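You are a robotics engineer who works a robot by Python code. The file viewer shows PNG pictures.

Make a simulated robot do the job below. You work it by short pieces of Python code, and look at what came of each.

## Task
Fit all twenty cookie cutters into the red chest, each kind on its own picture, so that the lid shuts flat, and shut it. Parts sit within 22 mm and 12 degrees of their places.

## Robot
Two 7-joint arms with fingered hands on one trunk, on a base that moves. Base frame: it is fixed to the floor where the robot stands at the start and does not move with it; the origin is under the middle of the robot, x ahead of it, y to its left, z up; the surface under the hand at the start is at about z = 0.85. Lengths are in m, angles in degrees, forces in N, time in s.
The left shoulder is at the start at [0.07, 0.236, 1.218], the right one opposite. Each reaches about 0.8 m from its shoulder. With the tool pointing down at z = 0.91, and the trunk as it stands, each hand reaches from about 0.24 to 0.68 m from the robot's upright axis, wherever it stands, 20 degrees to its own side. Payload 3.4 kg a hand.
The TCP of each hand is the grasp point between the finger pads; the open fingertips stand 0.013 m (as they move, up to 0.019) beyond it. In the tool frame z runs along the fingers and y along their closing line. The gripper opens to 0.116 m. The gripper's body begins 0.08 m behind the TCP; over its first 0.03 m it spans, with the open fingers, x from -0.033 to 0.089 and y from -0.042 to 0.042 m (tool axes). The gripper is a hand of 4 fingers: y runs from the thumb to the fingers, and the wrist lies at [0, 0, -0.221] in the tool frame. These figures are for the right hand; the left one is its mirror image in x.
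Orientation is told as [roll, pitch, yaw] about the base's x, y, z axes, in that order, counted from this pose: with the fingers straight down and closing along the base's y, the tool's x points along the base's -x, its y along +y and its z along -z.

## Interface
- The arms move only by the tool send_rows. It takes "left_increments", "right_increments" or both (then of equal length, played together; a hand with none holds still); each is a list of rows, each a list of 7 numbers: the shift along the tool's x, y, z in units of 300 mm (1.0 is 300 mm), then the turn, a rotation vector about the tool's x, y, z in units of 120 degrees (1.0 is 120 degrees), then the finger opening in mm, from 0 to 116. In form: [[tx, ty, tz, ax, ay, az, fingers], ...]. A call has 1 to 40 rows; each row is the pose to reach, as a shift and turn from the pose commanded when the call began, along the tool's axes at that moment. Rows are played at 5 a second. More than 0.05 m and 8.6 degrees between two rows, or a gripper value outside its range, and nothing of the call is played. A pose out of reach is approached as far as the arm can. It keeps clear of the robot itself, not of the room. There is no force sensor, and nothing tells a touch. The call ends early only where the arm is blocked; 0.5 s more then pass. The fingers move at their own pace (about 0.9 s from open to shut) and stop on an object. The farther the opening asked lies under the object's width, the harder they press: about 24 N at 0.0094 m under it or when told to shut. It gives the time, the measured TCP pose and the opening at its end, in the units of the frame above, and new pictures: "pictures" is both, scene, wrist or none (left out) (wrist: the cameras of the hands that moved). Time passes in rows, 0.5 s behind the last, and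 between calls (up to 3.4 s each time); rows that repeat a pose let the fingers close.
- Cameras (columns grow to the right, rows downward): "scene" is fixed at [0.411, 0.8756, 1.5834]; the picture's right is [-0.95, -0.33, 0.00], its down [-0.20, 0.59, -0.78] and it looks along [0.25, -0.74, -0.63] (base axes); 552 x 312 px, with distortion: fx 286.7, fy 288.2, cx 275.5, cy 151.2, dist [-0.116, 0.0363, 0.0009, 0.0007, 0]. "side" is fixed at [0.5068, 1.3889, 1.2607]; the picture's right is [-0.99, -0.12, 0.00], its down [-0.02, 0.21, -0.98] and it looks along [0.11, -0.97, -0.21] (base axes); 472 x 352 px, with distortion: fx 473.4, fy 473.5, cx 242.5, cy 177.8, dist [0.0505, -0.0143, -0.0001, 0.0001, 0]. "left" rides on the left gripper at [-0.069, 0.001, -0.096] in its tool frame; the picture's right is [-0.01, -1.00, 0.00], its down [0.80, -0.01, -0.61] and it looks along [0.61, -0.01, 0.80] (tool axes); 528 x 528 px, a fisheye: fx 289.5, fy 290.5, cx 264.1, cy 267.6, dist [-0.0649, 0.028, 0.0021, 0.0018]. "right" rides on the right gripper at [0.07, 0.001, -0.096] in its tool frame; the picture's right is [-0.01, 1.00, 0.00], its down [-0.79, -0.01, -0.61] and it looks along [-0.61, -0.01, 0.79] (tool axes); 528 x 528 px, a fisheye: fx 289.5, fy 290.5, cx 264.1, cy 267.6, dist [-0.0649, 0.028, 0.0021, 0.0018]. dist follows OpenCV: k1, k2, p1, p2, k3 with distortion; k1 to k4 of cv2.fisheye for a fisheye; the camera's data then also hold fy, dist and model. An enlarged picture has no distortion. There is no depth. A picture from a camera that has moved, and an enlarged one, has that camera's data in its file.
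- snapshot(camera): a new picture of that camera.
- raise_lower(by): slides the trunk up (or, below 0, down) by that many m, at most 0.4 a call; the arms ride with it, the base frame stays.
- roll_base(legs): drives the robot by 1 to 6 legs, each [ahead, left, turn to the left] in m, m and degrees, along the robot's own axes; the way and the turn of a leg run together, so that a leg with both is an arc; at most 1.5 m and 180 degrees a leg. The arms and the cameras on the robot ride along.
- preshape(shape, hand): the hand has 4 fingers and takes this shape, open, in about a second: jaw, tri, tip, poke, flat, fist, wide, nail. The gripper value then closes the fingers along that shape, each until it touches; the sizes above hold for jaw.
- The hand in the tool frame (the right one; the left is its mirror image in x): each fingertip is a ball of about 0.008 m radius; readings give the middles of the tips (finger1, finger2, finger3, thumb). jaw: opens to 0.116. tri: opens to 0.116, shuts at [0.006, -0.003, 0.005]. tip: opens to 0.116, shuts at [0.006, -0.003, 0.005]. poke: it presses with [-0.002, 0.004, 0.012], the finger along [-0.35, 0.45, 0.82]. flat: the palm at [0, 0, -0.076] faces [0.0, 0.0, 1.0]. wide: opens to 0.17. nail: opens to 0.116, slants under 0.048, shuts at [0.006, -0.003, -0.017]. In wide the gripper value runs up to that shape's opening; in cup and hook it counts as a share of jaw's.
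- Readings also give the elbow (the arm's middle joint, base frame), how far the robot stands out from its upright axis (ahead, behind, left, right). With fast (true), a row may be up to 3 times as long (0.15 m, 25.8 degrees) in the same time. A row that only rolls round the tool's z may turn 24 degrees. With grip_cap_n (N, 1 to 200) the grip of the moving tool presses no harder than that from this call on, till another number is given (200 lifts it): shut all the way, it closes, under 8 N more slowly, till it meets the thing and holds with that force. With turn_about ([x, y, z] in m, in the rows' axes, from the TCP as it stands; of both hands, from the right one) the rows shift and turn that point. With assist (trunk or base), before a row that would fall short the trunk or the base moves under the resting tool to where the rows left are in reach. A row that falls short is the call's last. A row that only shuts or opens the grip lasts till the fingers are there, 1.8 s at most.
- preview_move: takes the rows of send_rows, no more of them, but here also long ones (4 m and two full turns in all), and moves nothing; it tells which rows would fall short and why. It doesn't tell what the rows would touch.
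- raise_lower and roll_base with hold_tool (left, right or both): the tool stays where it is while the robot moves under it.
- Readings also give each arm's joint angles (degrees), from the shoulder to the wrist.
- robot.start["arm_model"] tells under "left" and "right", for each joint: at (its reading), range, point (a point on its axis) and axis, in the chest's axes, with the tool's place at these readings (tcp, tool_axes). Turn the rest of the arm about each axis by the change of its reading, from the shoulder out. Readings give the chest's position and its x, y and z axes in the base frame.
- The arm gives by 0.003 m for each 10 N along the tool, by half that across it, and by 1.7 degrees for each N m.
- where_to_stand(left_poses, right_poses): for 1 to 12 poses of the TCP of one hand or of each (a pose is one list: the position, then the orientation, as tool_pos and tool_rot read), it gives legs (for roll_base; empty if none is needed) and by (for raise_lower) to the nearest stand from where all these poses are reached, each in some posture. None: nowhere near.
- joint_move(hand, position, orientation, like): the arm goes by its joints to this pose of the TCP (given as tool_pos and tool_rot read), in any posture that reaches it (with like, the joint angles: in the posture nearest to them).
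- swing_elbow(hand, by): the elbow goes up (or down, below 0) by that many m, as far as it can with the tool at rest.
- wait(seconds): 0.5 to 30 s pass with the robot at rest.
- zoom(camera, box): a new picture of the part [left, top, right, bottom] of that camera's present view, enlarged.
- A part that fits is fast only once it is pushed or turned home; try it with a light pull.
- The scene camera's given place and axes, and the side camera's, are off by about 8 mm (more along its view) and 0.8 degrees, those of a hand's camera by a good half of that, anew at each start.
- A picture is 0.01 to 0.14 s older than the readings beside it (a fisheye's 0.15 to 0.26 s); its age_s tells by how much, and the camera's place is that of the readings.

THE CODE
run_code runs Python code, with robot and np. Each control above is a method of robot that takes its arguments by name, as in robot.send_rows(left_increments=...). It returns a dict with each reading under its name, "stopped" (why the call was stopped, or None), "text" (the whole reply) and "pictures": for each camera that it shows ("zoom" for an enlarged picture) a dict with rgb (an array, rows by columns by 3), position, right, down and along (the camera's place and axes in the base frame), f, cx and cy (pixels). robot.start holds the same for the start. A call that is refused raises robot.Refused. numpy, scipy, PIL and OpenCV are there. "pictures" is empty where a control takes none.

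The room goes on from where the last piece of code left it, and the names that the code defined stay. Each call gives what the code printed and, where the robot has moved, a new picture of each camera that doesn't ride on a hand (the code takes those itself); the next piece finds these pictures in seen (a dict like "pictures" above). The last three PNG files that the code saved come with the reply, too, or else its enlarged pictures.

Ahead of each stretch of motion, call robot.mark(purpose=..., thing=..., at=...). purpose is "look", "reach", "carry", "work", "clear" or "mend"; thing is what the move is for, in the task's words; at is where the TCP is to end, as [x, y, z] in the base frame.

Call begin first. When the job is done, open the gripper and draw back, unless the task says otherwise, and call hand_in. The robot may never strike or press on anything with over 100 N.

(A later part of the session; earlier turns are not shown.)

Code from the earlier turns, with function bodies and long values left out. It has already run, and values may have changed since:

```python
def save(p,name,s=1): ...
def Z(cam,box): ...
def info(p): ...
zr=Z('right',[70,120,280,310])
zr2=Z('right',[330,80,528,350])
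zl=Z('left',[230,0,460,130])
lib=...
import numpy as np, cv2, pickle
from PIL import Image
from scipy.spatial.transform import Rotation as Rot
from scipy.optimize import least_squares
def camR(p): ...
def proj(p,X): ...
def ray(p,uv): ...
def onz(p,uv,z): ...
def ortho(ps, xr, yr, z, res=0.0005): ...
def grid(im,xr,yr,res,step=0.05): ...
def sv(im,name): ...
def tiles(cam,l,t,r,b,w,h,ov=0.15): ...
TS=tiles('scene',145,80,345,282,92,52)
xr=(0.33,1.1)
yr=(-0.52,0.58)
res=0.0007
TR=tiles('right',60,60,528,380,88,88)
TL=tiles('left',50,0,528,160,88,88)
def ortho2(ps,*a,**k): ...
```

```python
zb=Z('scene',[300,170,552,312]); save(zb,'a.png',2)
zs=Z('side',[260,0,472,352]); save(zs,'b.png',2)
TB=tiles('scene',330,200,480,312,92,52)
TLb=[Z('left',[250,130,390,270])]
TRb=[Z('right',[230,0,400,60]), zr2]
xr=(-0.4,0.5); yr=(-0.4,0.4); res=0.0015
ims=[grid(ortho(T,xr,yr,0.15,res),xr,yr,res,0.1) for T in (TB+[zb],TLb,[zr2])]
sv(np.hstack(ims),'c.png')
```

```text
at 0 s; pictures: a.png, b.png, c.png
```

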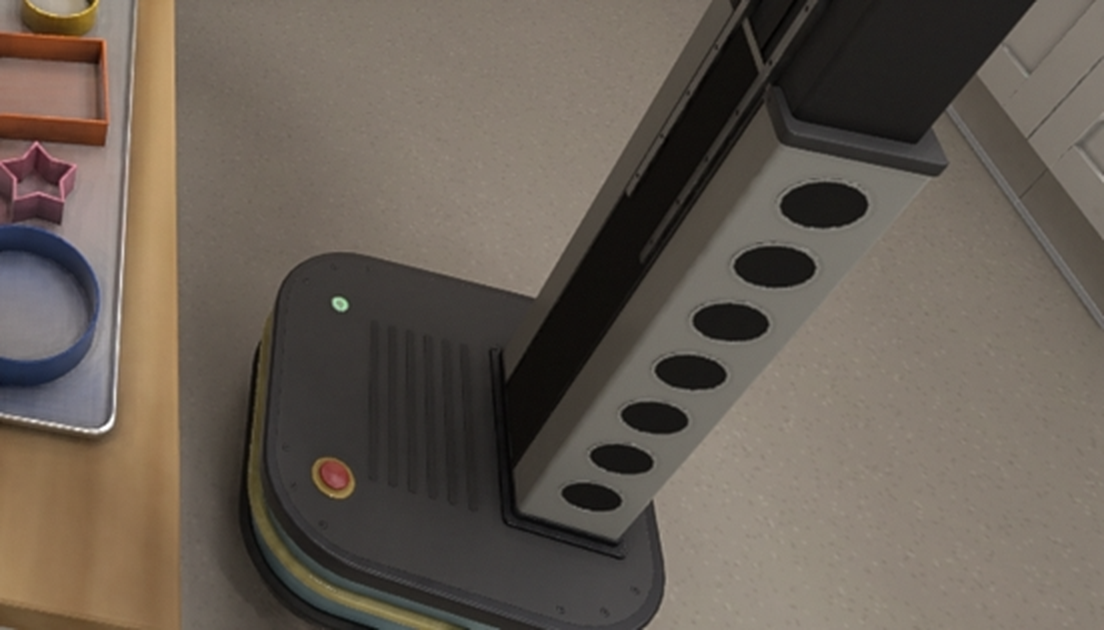

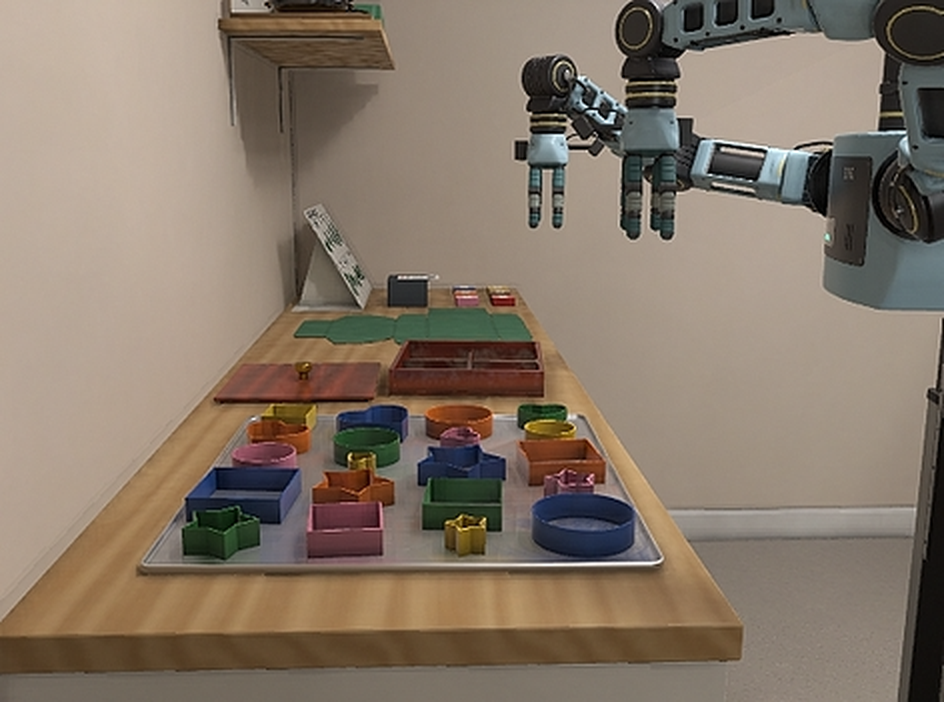

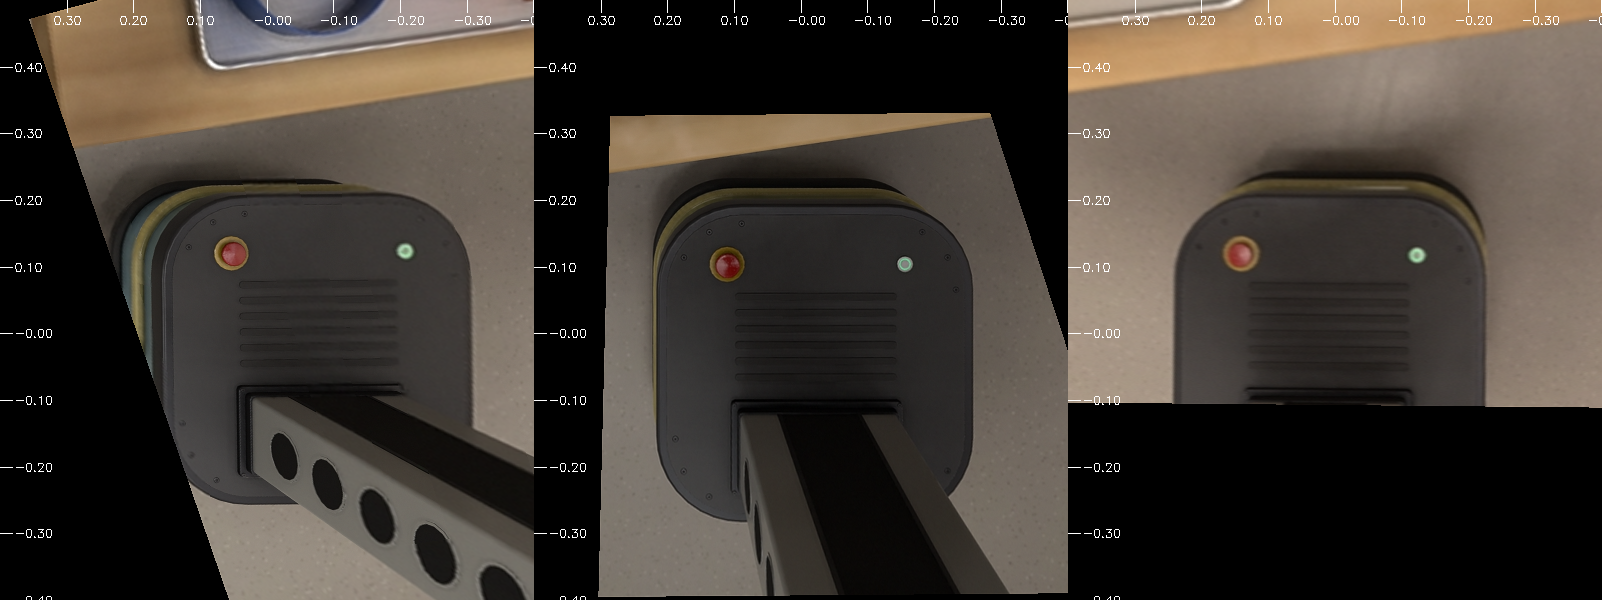

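```python
def zoom_at(cam,X,half,base=None):
    p=base if base is not None else robot.snapshot(camera=cam)['pictures'][cam]
    u,v=proj(p,X); h,w=p['rgb'].shape[:2]
    hx=half; hy=half*h/w
    l=int(np.clip(u-hx,0,w-2*hx)); t=int(np.clip(v-hy,0,h-2*hy))
    return Z(cam,[l,t,int(l+2*hx),int(t+2*hy)])
def crop(ps,c,half,z,res):
    return ortho(ps,(c[0]-half,c[0]+half),(c[1]-half,c[1]+half),z,res)
a=crop(TL,(0.54,-0.005),0.05,0.88,0.0002); b=crop(TL,(0.498,0.305),0.05,0.88,0.0002); c=crop(TR,(0.54,-0.005),0.05,0.88,0.0002)
d=crop(TS,(0.78,0.045),0.0625,0.88,0.00025); e=crop(TS,(0.645,0.13),0.05,0.88,0.0002); f=crop(TS,(0.765,0.255),0.05,0.88,0.0002)
n=500
sv(np.vstack([np.hstack([x[:n,:n] for x in (a,b,c)]),np.hstack([x[:n,:n] for x in (d,e,f)])]),'a.png')
sv(grid(ortho(TR,(0.52,0.85),(-0.5,-0.16),0.856,0.0003),(0.52,0.85),(-0.5,-0.16),0.0003,0.02),'b.png')
TD=tiles('side',75,165,350,295,80,60)
zz=Z('side',[200,160,295,210]); save(zz,'c.png',2.5); print(info(zz))
```

```text
{'position': array([0.5068, 1.3889, 1.2607]), 'right': array([-0.9933, -0.1156,  0.    ]), 'down': array([-0.0244,  0.2096, -0.9775]), 'along': array([ 0.113 , -0.9709, -0.211 ]), 'f': 2352.7, 'cx': 211.2, 'cy': 139.5, 'age_s': 0.064}
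at 0 s; pictures: a.png, b.png, c.png
```

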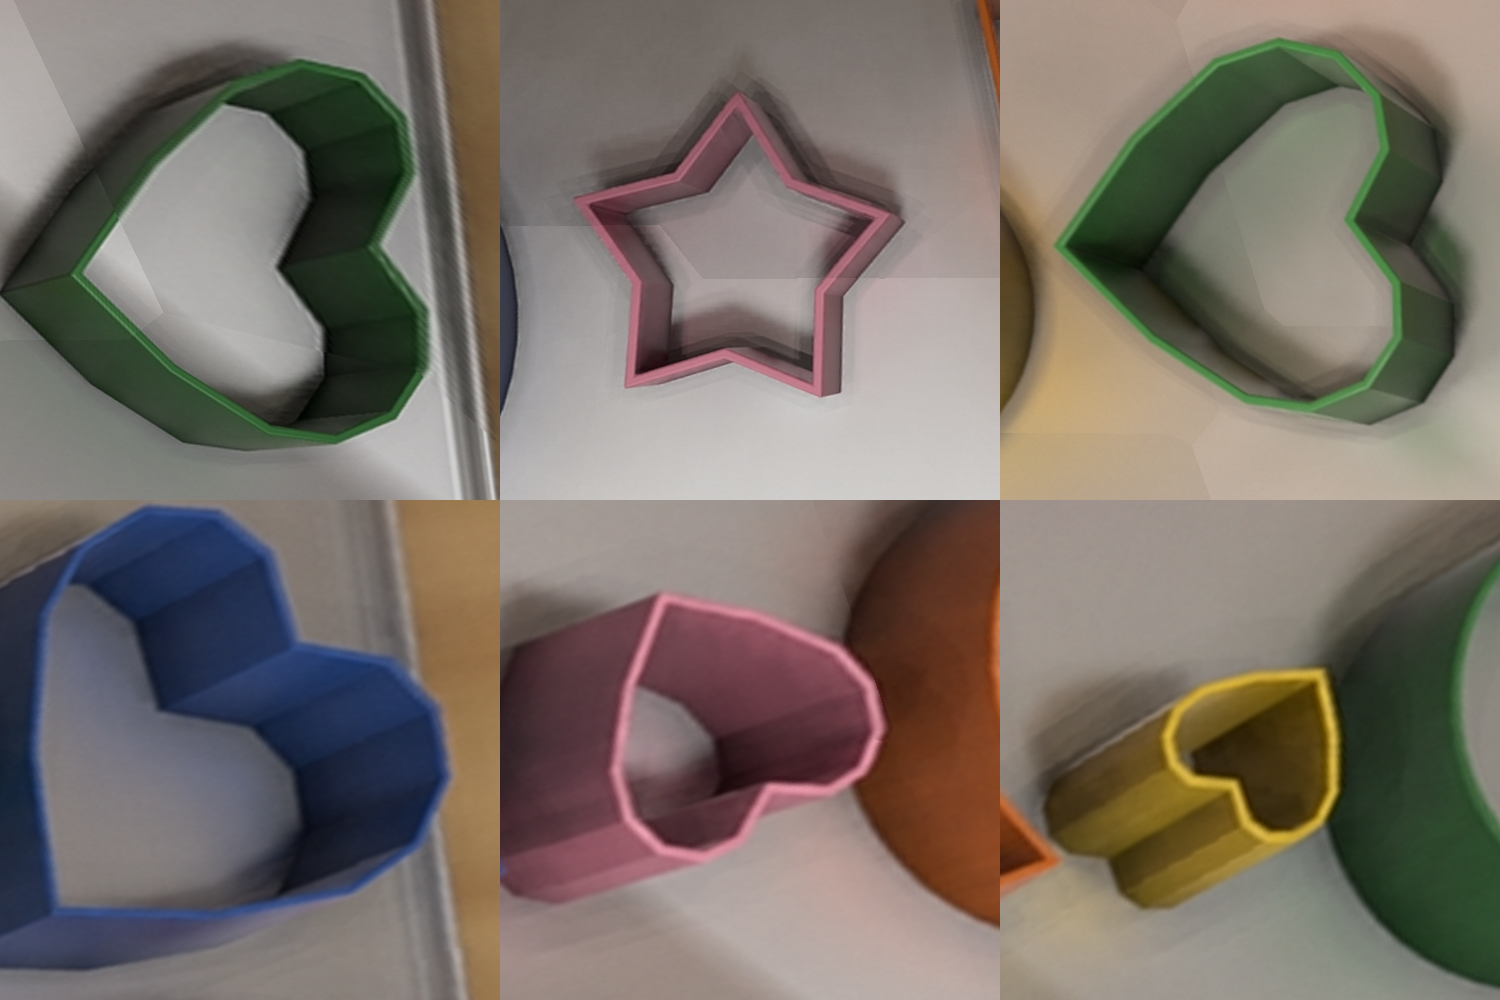

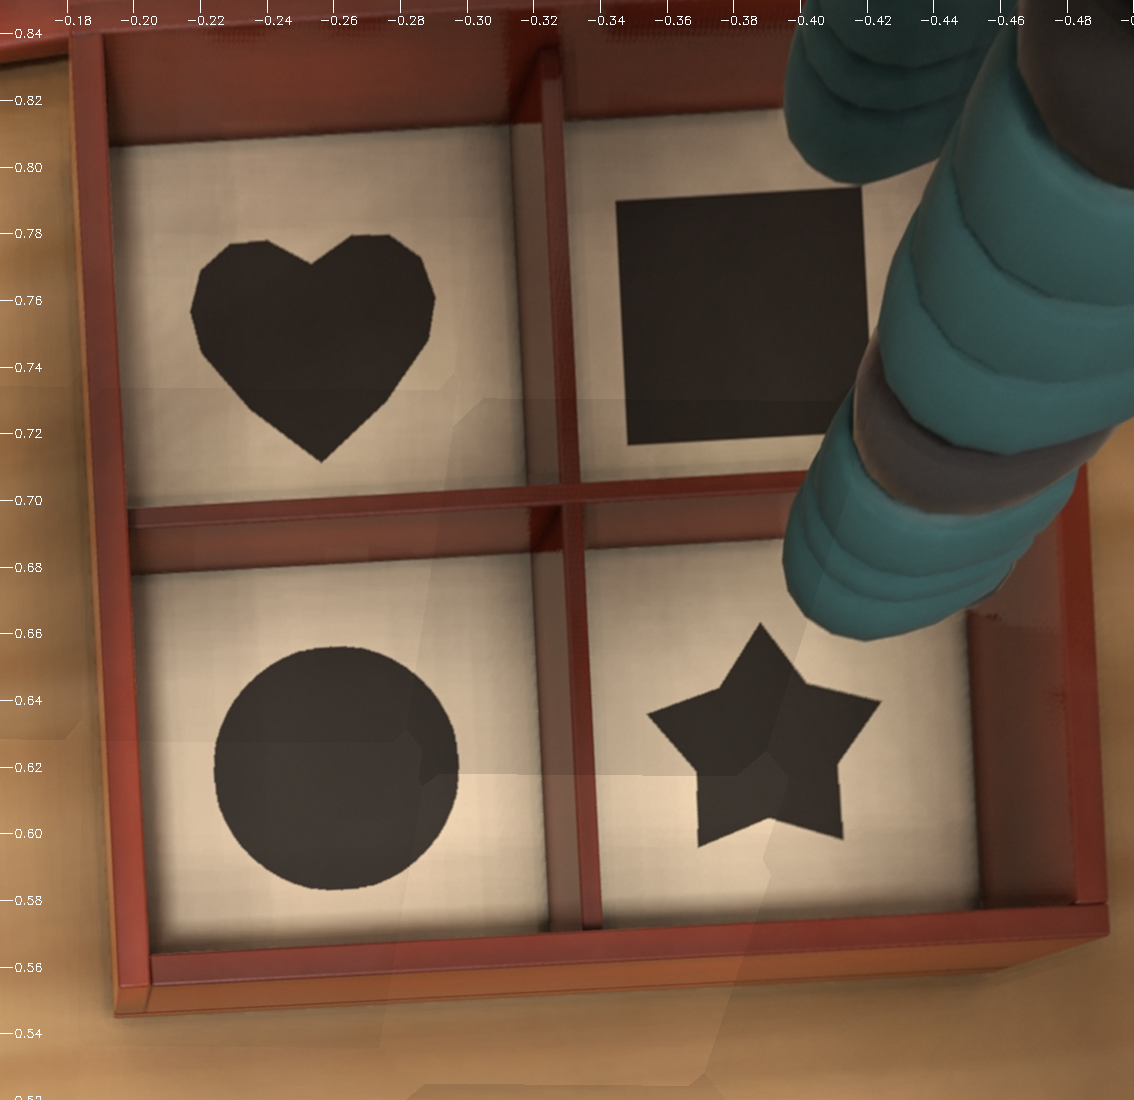

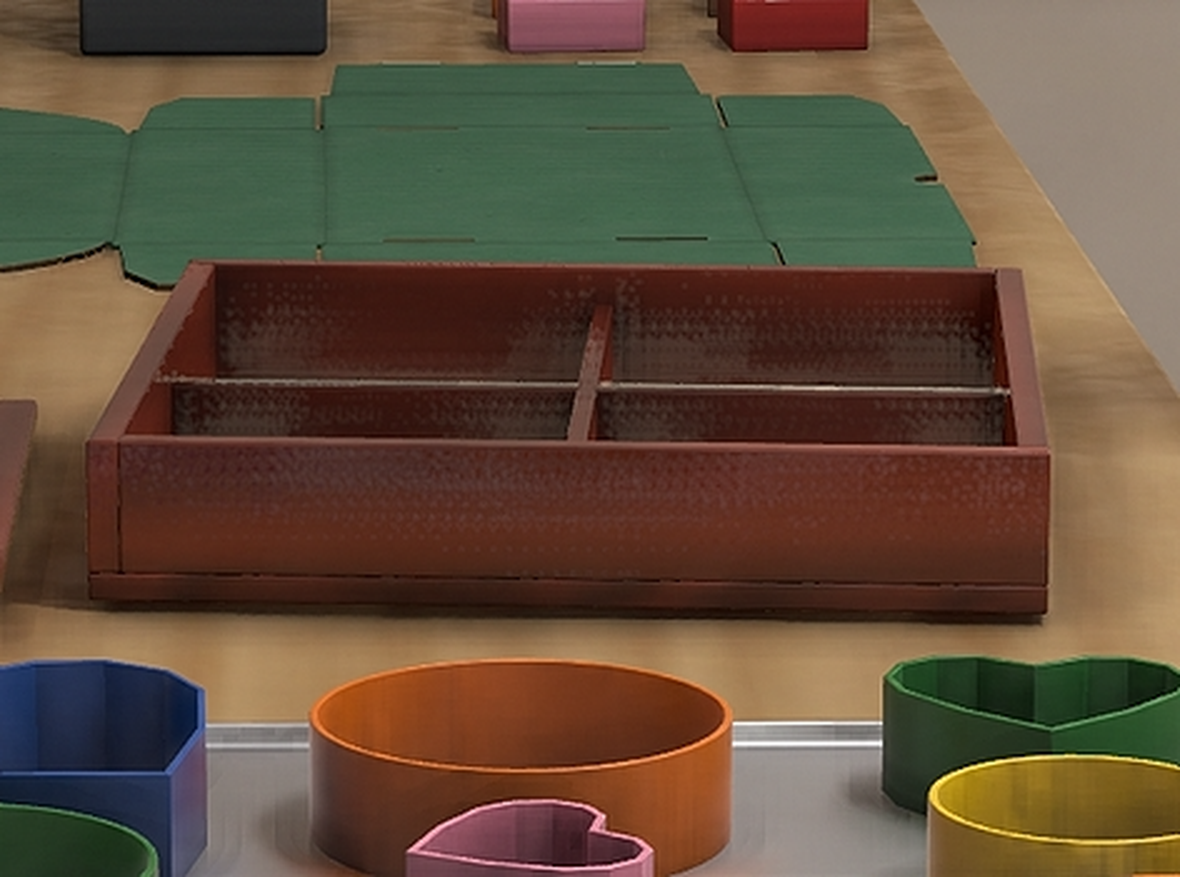

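```python
lib2=r'''
from scipy.ndimage import gaussian_filter, gaussian_filter1d, map_coordinates
def R2(a):
    a=np.radians(a); return np.array([[np.cos(a),-np.sin(a)],[np.sin(a),np.cos(a)]])
# shape frames: +x = "up" of the shape (heart: lobes; star: a point). size = outer half width (heart, square), outer radius (circle, star)
SH={'star_r':0.5,'heart':None,'wall':0.002}
def outline(kind,s):
    if kind=='circle':
        a=np.linspace(0,2*np.pi,48,endpoint=False); return s*np.c_[np.cos(a),np.sin(a)]
    if kind=='square': return s*np.array([[1,1],[-1,1],[-1,-1],[1,-1.]])
    if kind=='star':
        a=np.radians(np.arange(10)*36); r=np.where(np.arange(10)%2==0,1,SH['star_r']); return s*np.c_[r*np.cos(a),r*np.sin(a)]
    H=SH['heart']; return s*np.vstack([H,(H[1:-1]*[1,-1])[::-1]])
def offset(P,d):
    e=np.roll(P,-1,0)-P; e/=np.linalg.norm(e,axis=1,keepdims=True); n=np.c_[e[:,1],-e[:,0]]
    n0=np.roll(n,1,0); return P+d*(n+n0)/(1+(n*n0).sum(1))[:,None]
def rim(kind,s,d=None): return offset(outline(kind,s),-SH['wall']/2 if d is None else d)
def samples(P,step=0.002,margin=0.0015):
    out=[]
    for i in range(len(P)):
        a,b=P[i],P[(i+1)%len(P)]; L=np.linalg.norm(b-a)
        if len(P)>30: ts=[0.2,0.8]
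        else:
            m=min(margin,L*0.35); n=max(1,int(round((L-2*m)/step))); ts=(m+(np.arange(n)+0.5)/n*(L-2*m))/L
        out+=[(i,t) for t in ts]
    o=np.array(out); return o[:,0].astype(int),o[:,1]
def pts(P,idx,t):
    a=P[idx]; b=P[(idx+1)%len(P)]; e=b-a; e=e/np.linalg.norm(e,axis=1,keepdims=True)
    return a+(b-a)*t[:,None], np.c_[e[:,1],-e[:,0]]
def chroma(rgb,col):
    f=rgb.astype(np.float32); R,G,B=f[...,0],f[...,1],f[...,2]
    if col=='blue': return np.clip(B-R,0,None)*0.5+0.5*B*np.clip((B-R)/(B+10)/0.35,0,1)
    if col=='green': return G*np.clip((G-np.maximum(R,B))/(G+10)/0.2,0,1)
    if col=='orange': return R*np.clip((R-B)/(R+10)/0.25-1.3,0,1)*np.clip(((R-G)/(R+10)-0.22)/0.12,0,1)
    if col=='yellow': return (R+G)/2*np.clip((G-B)/(G+10)/0.2-1.2,0,1)*np.clip((0.36-(R-G)/(R+10))/0.1,0,1)
    if col=='pink': return (R+B)/2*np.clip((R-G)/(R+10)/0.12-1.0,0,1)*np.clip(((B-G)/(R+10)+0.04)/0.06,0,1)
def corr(p,d):
    q=dict(p); M=camR(p); q['position']=np.asarray(p['position'])+np.asarray(d[3:6])@M
    M2=Rot.from_rotvec(d[:3]).as_matrix().T@M; q['right'],q['down'],q['along']=M2; return q
def sample_rgb(ps,X):
    out=np.zeros(X.shape[:-1]+(3,),np.float32); best=np.zeros(X.shape[:-1])
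    for p in ps:
        uv=proj(p,X); h,w=p['rgb'].shape[:2]
        front=((X-p['position'])@np.asarray(p['along']))>0.01
        m=np.minimum(np.minimum(uv[...,0],w-1-uv[...,0]),np.minimum(uv[...,1],h-1-uv[...,1]))*front
        m=np.where(m>1,np.minimum(m,12)*p['f'],0)
        k=m>best
        if k.any():
            for c in range(3): out[...,c][k]=map_coordinates(p['rgb'][...,c].astype(np.float32),[uv[...,1][k],uv[...,0][k]],order=1)
            best[k]=m[k]
    return out,best>0
def ridge_img(ch,res):
    r=gaussian_filter(ch,0.0006/res)-gaussian_filter(ch,0.0018/res); return r
def coarse(ps,col,kind,s,c,z,th=None,rng=0.012,thr=12,ss=(1,),res=0.0004):
    half=s*1.5+rng+0.005; im=ortho(ps,(c[0]-half,c[0]+half),(c[1]-half,c[1]+half),z,res)
    ch=chroma(im,col); r=ridge_img(ch,res)+0.05*ch; best=(-1e9,)
    sym={'circle':0,'square':90,'star':72,'heart':360}[kind]
    ths=[0] if sym==0 else (np.arange(0,sym,2.0) if th is None else np.arange(th-thr,th+thr+.1,1.0))
    k=int(np.ceil(s*max(ss)*1.45/res))
    for sc in ss:
        P=rim(kind,s*sc); i,t=samples(P,0.0005,0); 
        if kind=='circle': i=np.repeat(np.arange(48),10); t=np.tile(np.arange(10)/10,48)
        q,_=pts(P,i,t)
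        for a in ths:
            w=q@R2(a).T; T=np.zeros((2*k+1,2*k+1),np.float32)
            np.add.at(T,(np.round(k-w[:,0]/res).astype(int),np.round(k-w[:,1]/res).astype(int)),1/len(w))
            m=cv2.matchTemplate(r.astype(np.float32),T,cv2.TM_CCORR)
            xs=c[0]+half-(np.arange(m.shape[0])+k)*res; ys=c[1]+half-(np.arange(m.shape[1])+k)*res
            m=np.where((abs(xs-c[0])[:,None]<=rng)&(abs(ys-c[1])[None]<=rng),m,-1e9)
            j=np.unravel_index(m.argmax(),m.shape)
            if m[j]>best[0]: best=(float(m[j]),xs[j[0]],ys[j[1]],float(a),s*sc)
    return best
def observe(ps,col,kind,s,T,rng=0.0025,minr=4):
    # T: 4x4 pose of the top rim's plane; gives the edge index and the 3D point seen on that plane
    P=rim(kind,s); i,t=samples(P); q,n=pts(P,i,t)
    d=np.arange(-rng-0.003,rng+0.003,0.0001); tang=np.c_[-n[:,1],n[:,0]]
    X=q[:,None,None]+d[None,:,None,None]*n[:,None,None]+np.array([-.0005,0,.0005])[None,None,:,None]*tang[:,None,None]
    X=X@T[:3,:2].T+T[:3,3]
    rgb,ok=sample_rgb(ps,X); ch=chroma(rgb.mean(2),col); ok=ok.all((1,2))
    w=SH['wall']/0.0001
    ker=lambda a: gaussian_filter1d(a,2.0,axis=1)
    g=np.gradient(ker(ch),axis=1); h=int(round(w/2))
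    up=np.clip(np.roll(g,h,1),0,None); dn=np.clip(-np.roll(g,-h,1),0,None)
    sc=np.sqrt(up*dn)*10; sc[:,abs(d)>rng]=0
    sc=gaussian_filter1d(sc,1.5,axis=1)
    j=sc.argmax(1); v=sc.max(1); ok&=v>minr
    Y=(q+d[j][:,None]*n)@T[:3,:2].T+T[:3,3]
    return i[ok],Y[ok],v[ok],len(i)
def T4(x,y,z,th):
    T=np.eye(4); T[:2,:2]=R2(th); T[:3,3]=x,y,z; return T
def resid(kind,s,T,idx,o,d):
    Ri=T[:3,:3]; o=(o-T[:3,3])@Ri; d=d@Ri; w=(o+d*(-o[...,2]/d[:,2])[:,None])[:,:2]
    if kind=='circle': return np.linalg.norm(w,axis=1)-(s-SH['wall']/2)
    a,n=pts(rim(kind,s),idx,np.zeros(len(idx))); return ((w-a)*n).sum(1)
def draw(im,xr,yr,res,P,color=(255,255,255)):
    u=np.c_[(yr[1]-P[:,1])/res,(xr[1]-P[:,0])/res]
    cv2.polylines(im,[np.round(u*16).astype(np.int32)],True,color,1,cv2.LINE_AA,4)
'''
open('lib2.py','w').write(lib2); exec(lib2)
L=np.array([(311,264),(268,240),(230,244),(201,270),(190,311),(201,352),(248,407),(321,462)],float)
Rr=np.array([(311,264),(351,236),(390,235),(420,258),(435,297),(429,339),(388,399),(321,462)],float)
ax=(L[0]-L[-1]); ax/=np.linalg.norm(ax); lat=np.array([ax[1],-ax[0]])
H=np.c_[((L+Rr)/2-L[-1])@ax,abs((L-Rr)@lat)/2]; H/=H[:,1].max(); H[:,0]-=H[:,0].max()/2
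SH['heart']=H; print(H.round(3))
def px(u,v): return (1.1-v*0.0007,0.58-u*0.0007)
init={('green','star'):(148,336,.037,None),('blue','square'):(308,320,.0525,None),('pink','circle'):(472,297,.04,None),('orange','heart'):(612,272,.047,240),('yellow','square'):(761,258,.0325,None),
('pink','square'):(180,523,.0375,None),('orange','star'):(340,495,.048,None),('yellow','heart'):(468,477,.0175,135),('green','circle'):(587,466,.045,None),('blue','heart'):(752,455,.055,-36),
('yellow','star'):(179,707,.022,None),('green','square'):(310,688,.0425,None),('blue','star'):(493,660,.058,None),('pink','heart'):(638,644,.027,200),('orange','circle'):(785,620,.05,None),
('blue','circle'):(248,877,.055,None),('pink','star'):(398,860,.032,None),('orange','square'):(549,838,.0475,None),('yellow','circle'):(705,816,.035,None),('green','heart'):(840,797,.038,270)}
C={}
for (col,kind),(u,v,s,th) in init.items():
    b=coarse(TS,col,kind,s,px(u,v),0.88,th,rng=0.012,thr=25,ss=np.arange(0.9,1.11,0.02))
    C[col,kind]=dict(x=b[1],y=b[2],th=b[3],s=b[4]); print(col,kind,np.round(b,4))
xr=(0.4,0.98); yr=(-0.06,0.55); res=0.0005
im=ortho(TS,xr,yr,0.88,res)
for (col,kind),c in C.items(): draw(im,xr,yr,res,rim(kind,c['s'])@R2(c['th']).T+[c['x'],c['y']])
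sv(im,'a.png')
```

```text
[[ 0.702  0.   ]
 [ 0.914  0.339]
 [ 0.902  0.653]
 [ 0.702  0.894]
 [ 0.376  1.   ]
 [ 0.037  0.931]
 [-0.433  0.571]
 [-0.914  0.   ]]
green star [1.03191e+01 8.72100e-01 4.78500e-01 4.00000e+01 3.63000e-02]
blue square [30.5173  0.8758  0.3649  4.      0.0536]
pink circle [5.25292e+01 8.92300e-01 2.49400e-01 0.00000e+00 4.08000e-02]
orange heart [5.67116e+01 9.12700e-01 1.53900e-01 2.51000e+02 4.70000e-02]
yellow square [4.83366e+01 9.20000e-01 4.75000e-02 4.00000e+00 3.38000e-02]
pink square [5.10216e+01 7.35200e-01 4.54000e-01 1.40000e+01 3.90000e-02]
orange star [18.493   0.7545  0.3418 40.      0.0528]
yellow heart [6.25651e+01 7.67800e-01 2.50800e-01 1.42000e+02 1.89000e-02]
green circle [34.0283  0.7747  0.1688  0.      0.0459]
blue heart [ 25.6266   0.7774   0.0595 -42.       0.0561]
yellow star [23.7642  0.6051  0.4571  4.      0.0242]
green square [27.1004  0.6192  0.363   4.      0.0442]
blue star [ 7.6079  0.6336  0.2381 42.      0.0626]
pink heart [5.91827e+01 6.53900e-01 1.35300e-01 2.09000e+02 2.86000e-02]
orange circle [6.29074e+01 6.65600e-01 3.09000e-02 0.00000e+00 5.10000e-02]
blue circle [31.3472  0.4844  0.4071  0.      0.0561]
pink star [3.09733e+01 4.97400e-01 3.01200e-01 7.00000e+01 3.52000e-02]
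orange square [5.63403e+01 5.13700e-01 1.95900e-01 1.40000e+01 4.94000e-02]
yellow circle [6.83516e+01 5.28700e-01 8.60000e-02 0.00000e+00 3.57000e-02]
green heart [ 3.72953e+01  5.42100e-01 -5.20000e-03  2.76000e+02  3.80000e-02]
at 0 s; pictures: a.png
```

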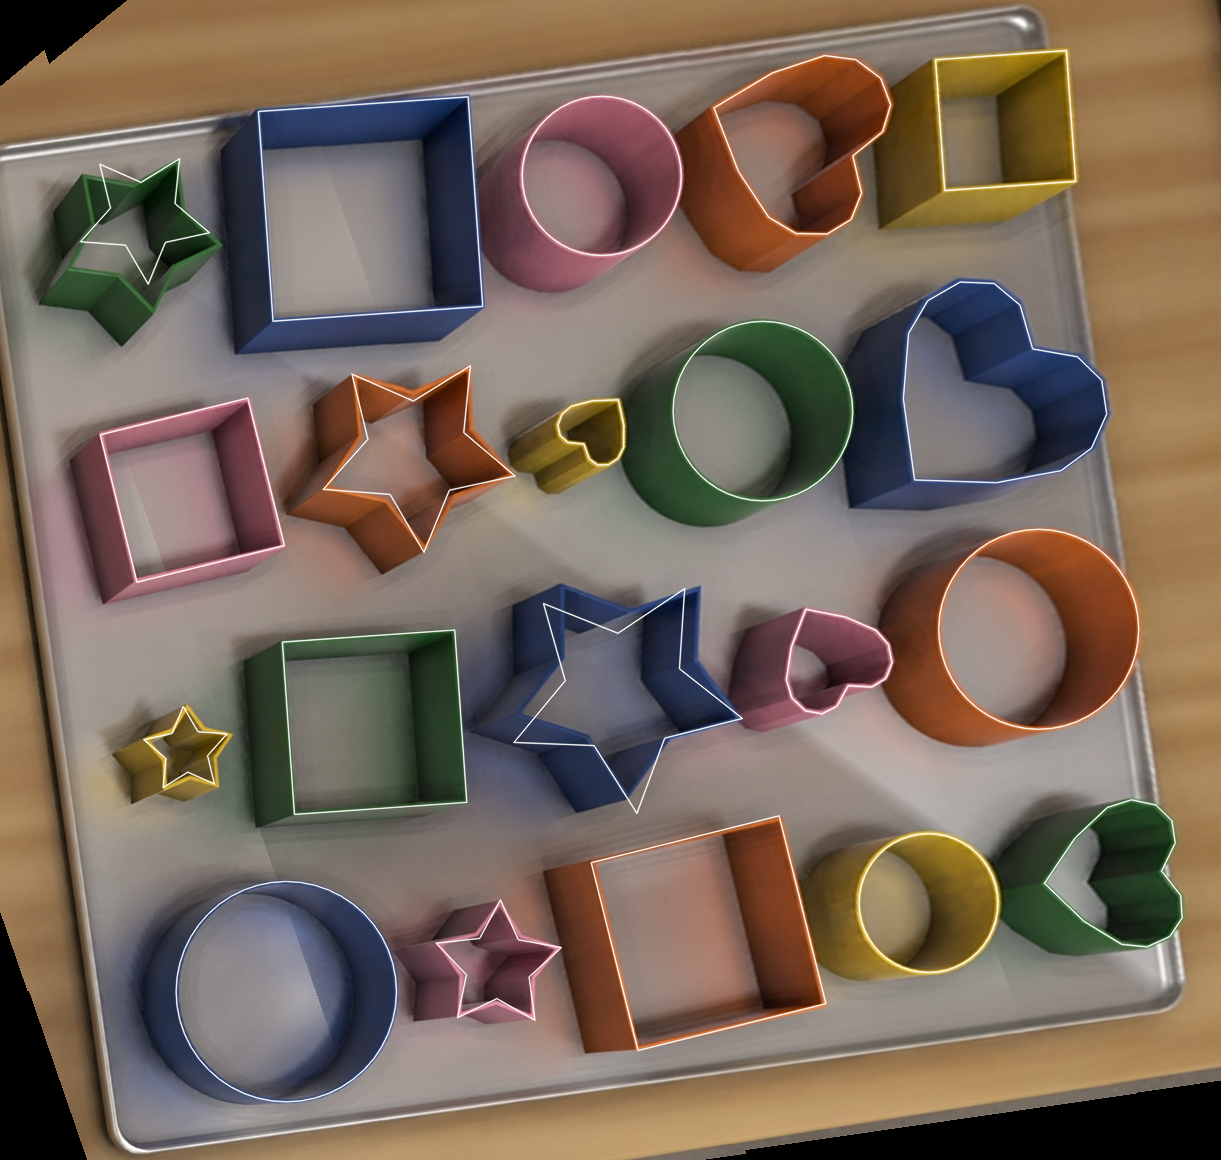

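```python
SH['star_r']=0.56
for (col,kind),(u,v,s,th) in init.items():
    if kind=='star':
        b=coarse(TS,col,kind,s,px(u,v),0.88,th,rng=0.008,ss=np.arange(0.95,1.17,0.02))
        C[col,kind]=dict(x=b[1],y=b[2],th=b[3],s=b[4]); print(col,kind,np.round(b,4))
TD=tiles('side',90,195,340,285,80,60)
views={'scene':TS,'left':TL,'right':TR,'side':TD}
vis={'scene':list(C),
 'left':[('blue','circle'),('pink','star'),('orange','square'),('yellow','circle'),('green','heart'),('yellow','star')],
 'right':[('pink','star'),('orange','square'),('yellow','circle'),('green','heart'),('green','square'),('blue','star'),('pink','heart'),('orange','star'),('pink','square'),('yellow','heart'),('green','star'),('blue','square')],
 'side':[]}
OB=[]
for cam in vis:
    for k in vis[cam]:
        c=C[k]; b=coarse(views[cam],*k,c['s'],(c['x'],c['y']),0.88,c['th'],rng=0.016,thr=3,ss=(0.97,0.985,1,1.015))
        i,Y,v,n=observe(views[cam],*k,b[4],T4(b[1],b[2],0.88,b[3]),rng=0.002)
        p=views[cam][0]; d=(Y-p['position'])@camR(p).T; d/=np.linalg.norm(d,axis=1,keepdims=True)
        OB.append((cam,k,i,d)); print(cam,k,round(b[0],1),np.round([b[1]-c['x'],b[2]-c['y']],4),b[3]-c['th'],len(i),n)
```

```text
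green star [2.55087e+01 8.64100e-01 4.79700e-01 4.40000e+01 4.26000e-02]
orange star [5.3219e+01 7.5450e-01 3.4180e-01 4.0000e+01 5.2300e-02]
yellow star [6.08881e+01 6.04700e-01 4.55500e-01 4.00000e+00 2.49000e-02]
blue star [17.5191  0.6396  0.2361 34.      0.0621]
pink star [5.34147e+01 4.97400e-01 3.01200e-01 7.00000e+01 3.42000e-02]
scene ('green', 'star') 31.4 [0. 0.] 1.0 120 120
scene ('blue', 'square') 30.4 [0.0001 0.0001] 0.0 204 204
scene ('pink', 'circle') 52.1 [-0.0002  0.0002] 0.0 96 96
scene ('orange', 'heart') 56.8 [-0.0001 -0.0001] 0.0 120 120
scene ('yellow', 'square') 48.6 [0.0001 0.0001] 0.0 124 124
scene ('pink', 'square') 55.2 [ 0.0003 -0.0001] -1.0 144 144
scene ('orange', 'star') 53.0 [ 0.0003 -0.0001] 0.0 150 150
scene ('yellow', 'heart') 63.0 [-0.0002  0.0001] 0.0 32 32
scene ('green', 'circle') 33.7 [0.0002 0.0002] 0.0 96 96
scene ('blue', 'heart') 27.2 [0.0003 0.0004] 0.0 148 148
scene ('yellow', 'star') 61.7 [-0.0001  0.0003] -1.0 60 60
scene ('green', 'square') 27.0 [0.0001 0.0001] 0.0 167 168
scene ('blue', 'star') 20.3 [ 0.0001 -0.0003] 1.0 180 180
scene ('pink', 'heart') 59.0 [-0.0001 -0.0001] 0.0 64 64
scene ('orange', 'circle') 64.0 [-0.0001 -0.0001] 0.0 96 96
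scene ('blue', 'circle') 31.6 [-0.     -0.0001] 0.0 96 96
scene ('pink', 'star') 53.0 [-0. -0.] 0.0 90 90
scene ('orange', 'square') 72.1 [-0.0001 -0.0001] -1.0 184 184
scene ('yellow', 'circle') 67.5 [0.0001 0.0001] 0.0 96 96
scene ('green', 'heart') 37.3 [0. 0.] 0.0 92 92
left ('blue', 'circle') 27.1 [-0.0005  0.0103] 0.0 96 96
left ('pink', 'star') 50.0 [-0.0008  0.008 ] -1.0 90 90
left ('orange', 'square') 76.7 [-0.0017  0.0047] -2.0 192 192
left ('yellow', 'circle') 64.2 [-0.0027  0.003 ] 0.0 96 96
left ('green', 'heart') 33.6 [-0.0036  0.0012] -1.0 92 92
left ('yellow', 'star') 47.9 [0.0039 0.0107] -2.0 60 60
right ('pink', 'star') 50.4 [ 0.0068 -0.0004] -1.0 90 90
right ('orange', 'square') 70.1 [0.0047 0.0015] -2.0 180 180
right ('yellow', 'circle') 84.8 [0.0033 0.0045] 0.0 96 96
right ('green', 'heart') 56.8 [0.0016 0.0056] -1.0 90 90
right ('green', 'square') 25.5 [ 0.0057 -0.0043] -1.0 160 160
right ('blue', 'star') 19.7 [ 0.0041 -0.0023] 0.0 169 170
right ('pink', 'heart') 61.6 [0.0027 0.0011] -1.0 64 64
right ('orange', 'star') 43.1 [ 0.0043 -0.0061] -1.0 140 140
right ('pink', 'square') 30.9 [ 0.0055 -0.0089] -2.0 105 140
right ('yellow', 'heart') 57.5 [ 0.003  -0.0038] -1.0 30 30
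right ('green', 'star') 20.4 [ 0.0036 -0.012 ] 1.0 109 110
right ('blue', 'square') 19.4 [ 0.0029 -0.0091] -1.0 180 200
at 0 s; pictures: 102_zoom.png, 103_zoom.png, 104_zoom.png
```

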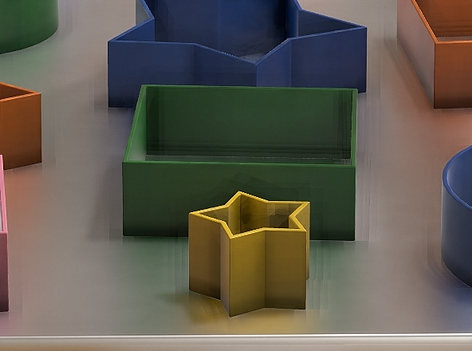

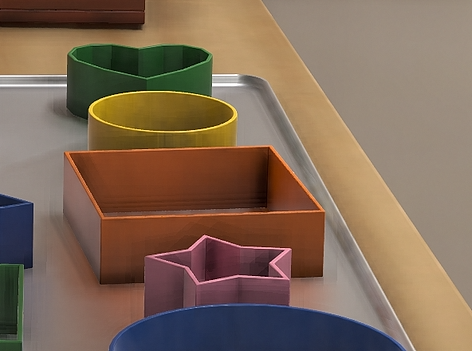

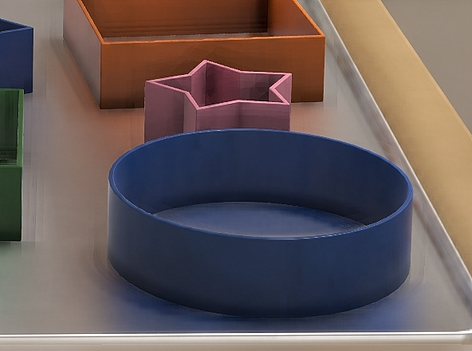

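```python
keys=list(C); cams=['scene','left','right']
H0=SH['heart'].copy()
def unpack(x):
    dc={c:x[6*i:6*i+6] for i,c in enumerate(cams)}; z=x[18]; SH['star_r']=x[19]
    H=H0.copy(); H[:,0]+=x[20:28]; H[1:-1,1]+=x[28:34]; SH['heart']=H
    return dc,z,x[34:].reshape(-1,4)
def fun(x):
    dc,z,cs=unpack(x); out=[]
    P={c:corr(views[c][0],dc[c]) for c in cams}; M={c:camR(P[c]) for c in cams}
    for cam,k,i,d in OB:
        c=cs[keys.index(k)]
        r=resid(k[1],c[3],T4(c[0],c[1],z,c[2]),i,P[cam]['position'],d@M[cam])/0.0006
        out.append(np.sign(r)*np.sqrt(2*0.5*(np.sqrt(1+r*r/0.25)-1)*0.5))
    for c in cams:
        s=(np.radians(0.5),0.005) if c=='scene' else (np.radians(0.3),0.003)
        out+= [dc[c][:3]/s[0],dc[c][3:]/s[1]]
    out.append(x[20:34]/0.02); out.append(np.array([(x[20+1]+x[20+7])/1e-4, x[28+3]/1e-4]))
    out.append(np.array([cs[j,2] for j,k in enumerate(keys) if k[1]=='circle']))
    return np.concatenate(out)
x0=np.r_[np.zeros(18),0.88,0.56,np.zeros(14),np.array([[C[k]['x'],C[k]['y'],C[k]['th'],C[k]['s']] for k in keys]).ravel()]
sol=least_squares(fun,x0,x_scale='jac',max_nfev=40)
dc,z,cs=unpack(sol.x)
print(z,SH, np.sqrt(np.mean(sol.fun**2)))
for c in cams: print(c,np.degrees(dc[c][:3]).round(2),(dc[c][3:]*1000).round(1))
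for k,c in sorted(zip(keys,cs),key=lambda a:(a[0][1],a[1][3])): print(k,c.round(4)); C[k]=dict(x=c[0],y=c[1],th=c[2],s=c[3])
cov=np.linalg.inv(sol.jac.T@sol.jac); print('sd z',np.sqrt(cov[18,18]),np.sqrt(np.diag(cov))[34:38])
ZT=z
TSc=[corr(p,dc['scene']) for p in TS]; TRc=[corr(p,dc['right']) for p in TR]; TLc=[corr(p,dc['left']) for p in TL]
im=ortho(TSc,xr,yr,ZT,res)
for (col,kind),c in C.items(): draw(im,xr,yr,res,rim(kind,c['s'])@R2(c['th']).T+[c['x'],c['y']])
sv(im,'a.png')
```

```text
0.8915619337754103 {'star_r': np.float64(0.5993302112420681), 'heart': array([[ 0.69806664,  0.        ],
       [ 0.91565015,  0.3485179 ],
       [ 0.89466227,  0.64583765],
       [ 0.69724899,  0.89700336],
       [ 0.37828367,  1.0000005 ],
       [ 0.03426315,  0.91987785],
       [-0.43622759,  0.56176988],
       [-0.91564992,  0.        ]]), 'wall': 0.002} 0.29017383963326815
scene [-0.01  0.22  0.54] [-0.7 -4.4  7.1]
left [0.01 0.3  0.09] [-1.  -4.5  3.1]
right [0.11 0.68 0.04] [ 1.8  1.2 -6.2]
('yellow', 'circle') [ 0.5263  0.0939 -0.      0.0353]
('pink', 'circle') [0.8854 0.2492 0.     0.0401]
('green', 'circle') [ 0.7688  0.1716 -0.      0.0449]
('orange', 'circle') [ 0.66    0.0376 -0.      0.05  ]
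('blue', 'circle') [0.4855 0.4085 0.     0.0547]
('yellow', 'heart') [7.627000e-01 2.521000e-01 1.413437e+02 1.880000e-02]
('pink', 'heart') [6.498000e-01 1.403000e-01 2.083714e+02 2.820000e-02]
('green', 'heart') [5.384000e-01 4.300000e-03 2.754496e+02 3.730000e-02]
('orange', 'heart') [9.048000e-01 1.552000e-01 2.502925e+02 4.670000e-02]
('blue', 'heart') [  0.7707   0.0642 -42.5985   0.0559]
('yellow', 'square') [0.9111 0.0505 3.446  0.0334]
('pink', 'square') [ 0.7329  0.4521 12.4623  0.0382]
('green', 'square') [0.6175 0.3642 3.4408 0.0431]
('orange', 'square') [ 0.5124  0.2013 12.4298  0.048 ]
('blue', 'square') [0.8706 0.3627 3.4149 0.0528]
('yellow', 'star') [0.6042 0.455  2.3241 0.0236]
('pink', 'star') [4.97500e-01 3.05000e-01 6.94462e+01 3.25000e-02]
('green', 'star') [8.60000e-01 4.75700e-01 4.45142e+01 4.13000e-02]
('orange', 'star') [ 0.7508  0.3413 39.2813  0.05  ]
('blue', 'star') [ 0.6367  0.2386 34.3871  0.0587]
sd z 0.002939717304575077 [0.00300791 0.00281281 0.2039555  0.00022779]
at 0 s; pictures: a.png
```

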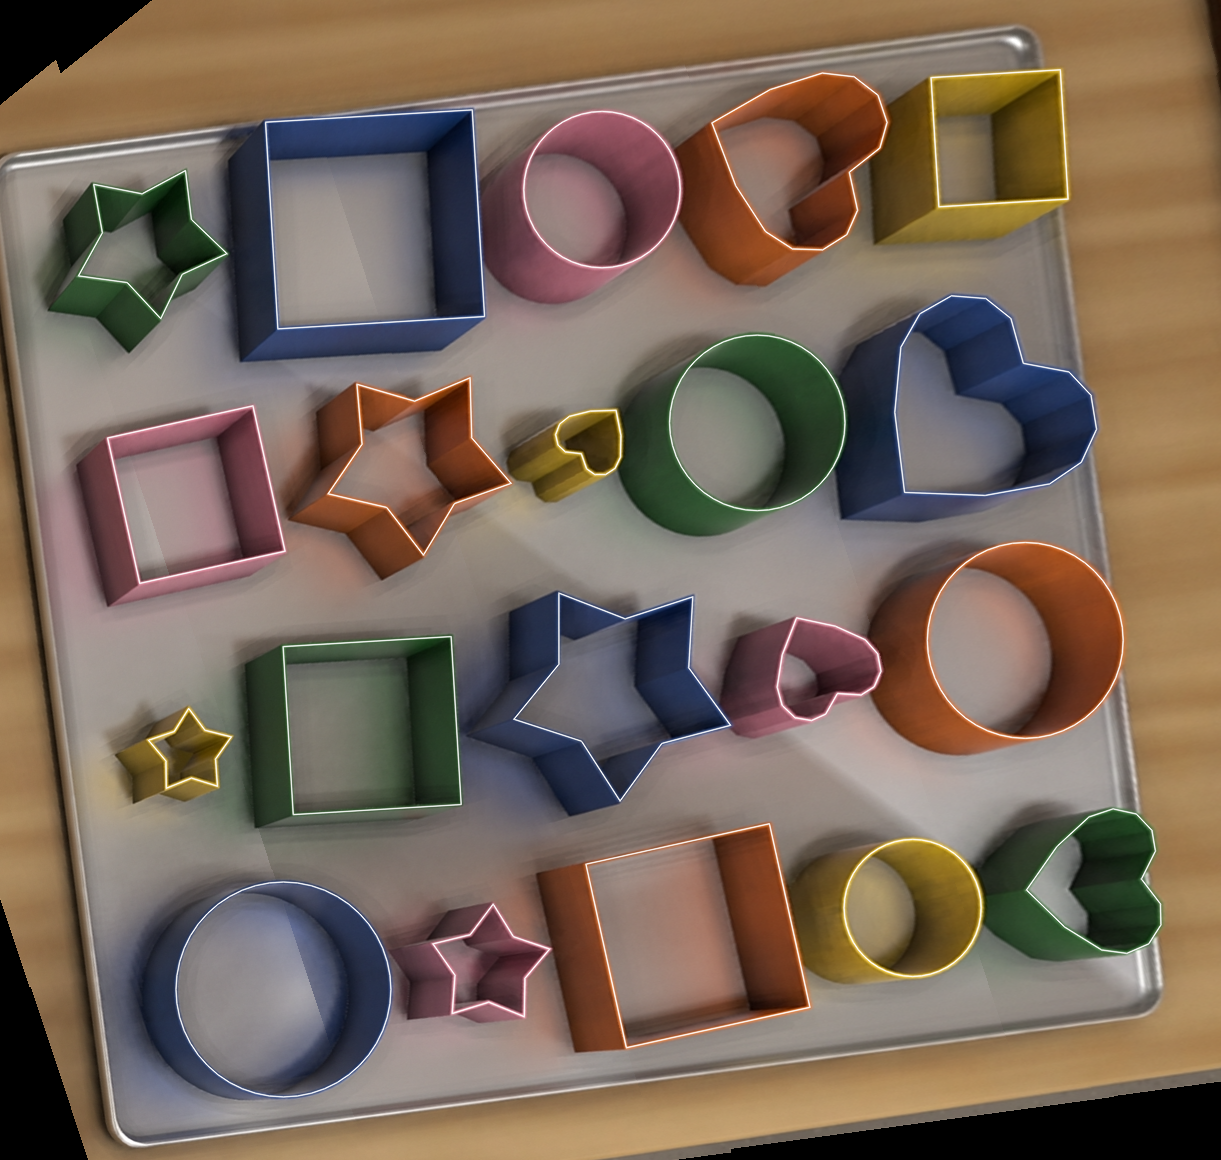

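```python
xr2=(0.5,1.12); yr2=(-0.5,-0.04); r2=0.0005
a=ortho(TSc,xr2,yr2,0.905,r2); b=ortho(TRc,xr2,yr2,0.905,r2)
sv(grid(a,xr2,yr2,r2),'a.png'); sv(grid(b,xr2,yr2,r2),'b.png')
zz=Z('side',[115,168,210,212]); save(zz,'c.png',2.5); print(info(zz)); zlid=zz
```

```text
{'position': array([0.5068, 1.3889, 1.2607]), 'right': array([-0.9933, -0.1156,  0.    ]), 'down': array([-0.0244,  0.2096, -0.9775]), 'along': array([ 0.113 , -0.9709, -0.211 ]), 'f': 2362.9, 'cx': 634.1, 'cy': 114.3, 'age_s': 0.064}
at 0 s; pictures: a.png, b.png, c.png
```

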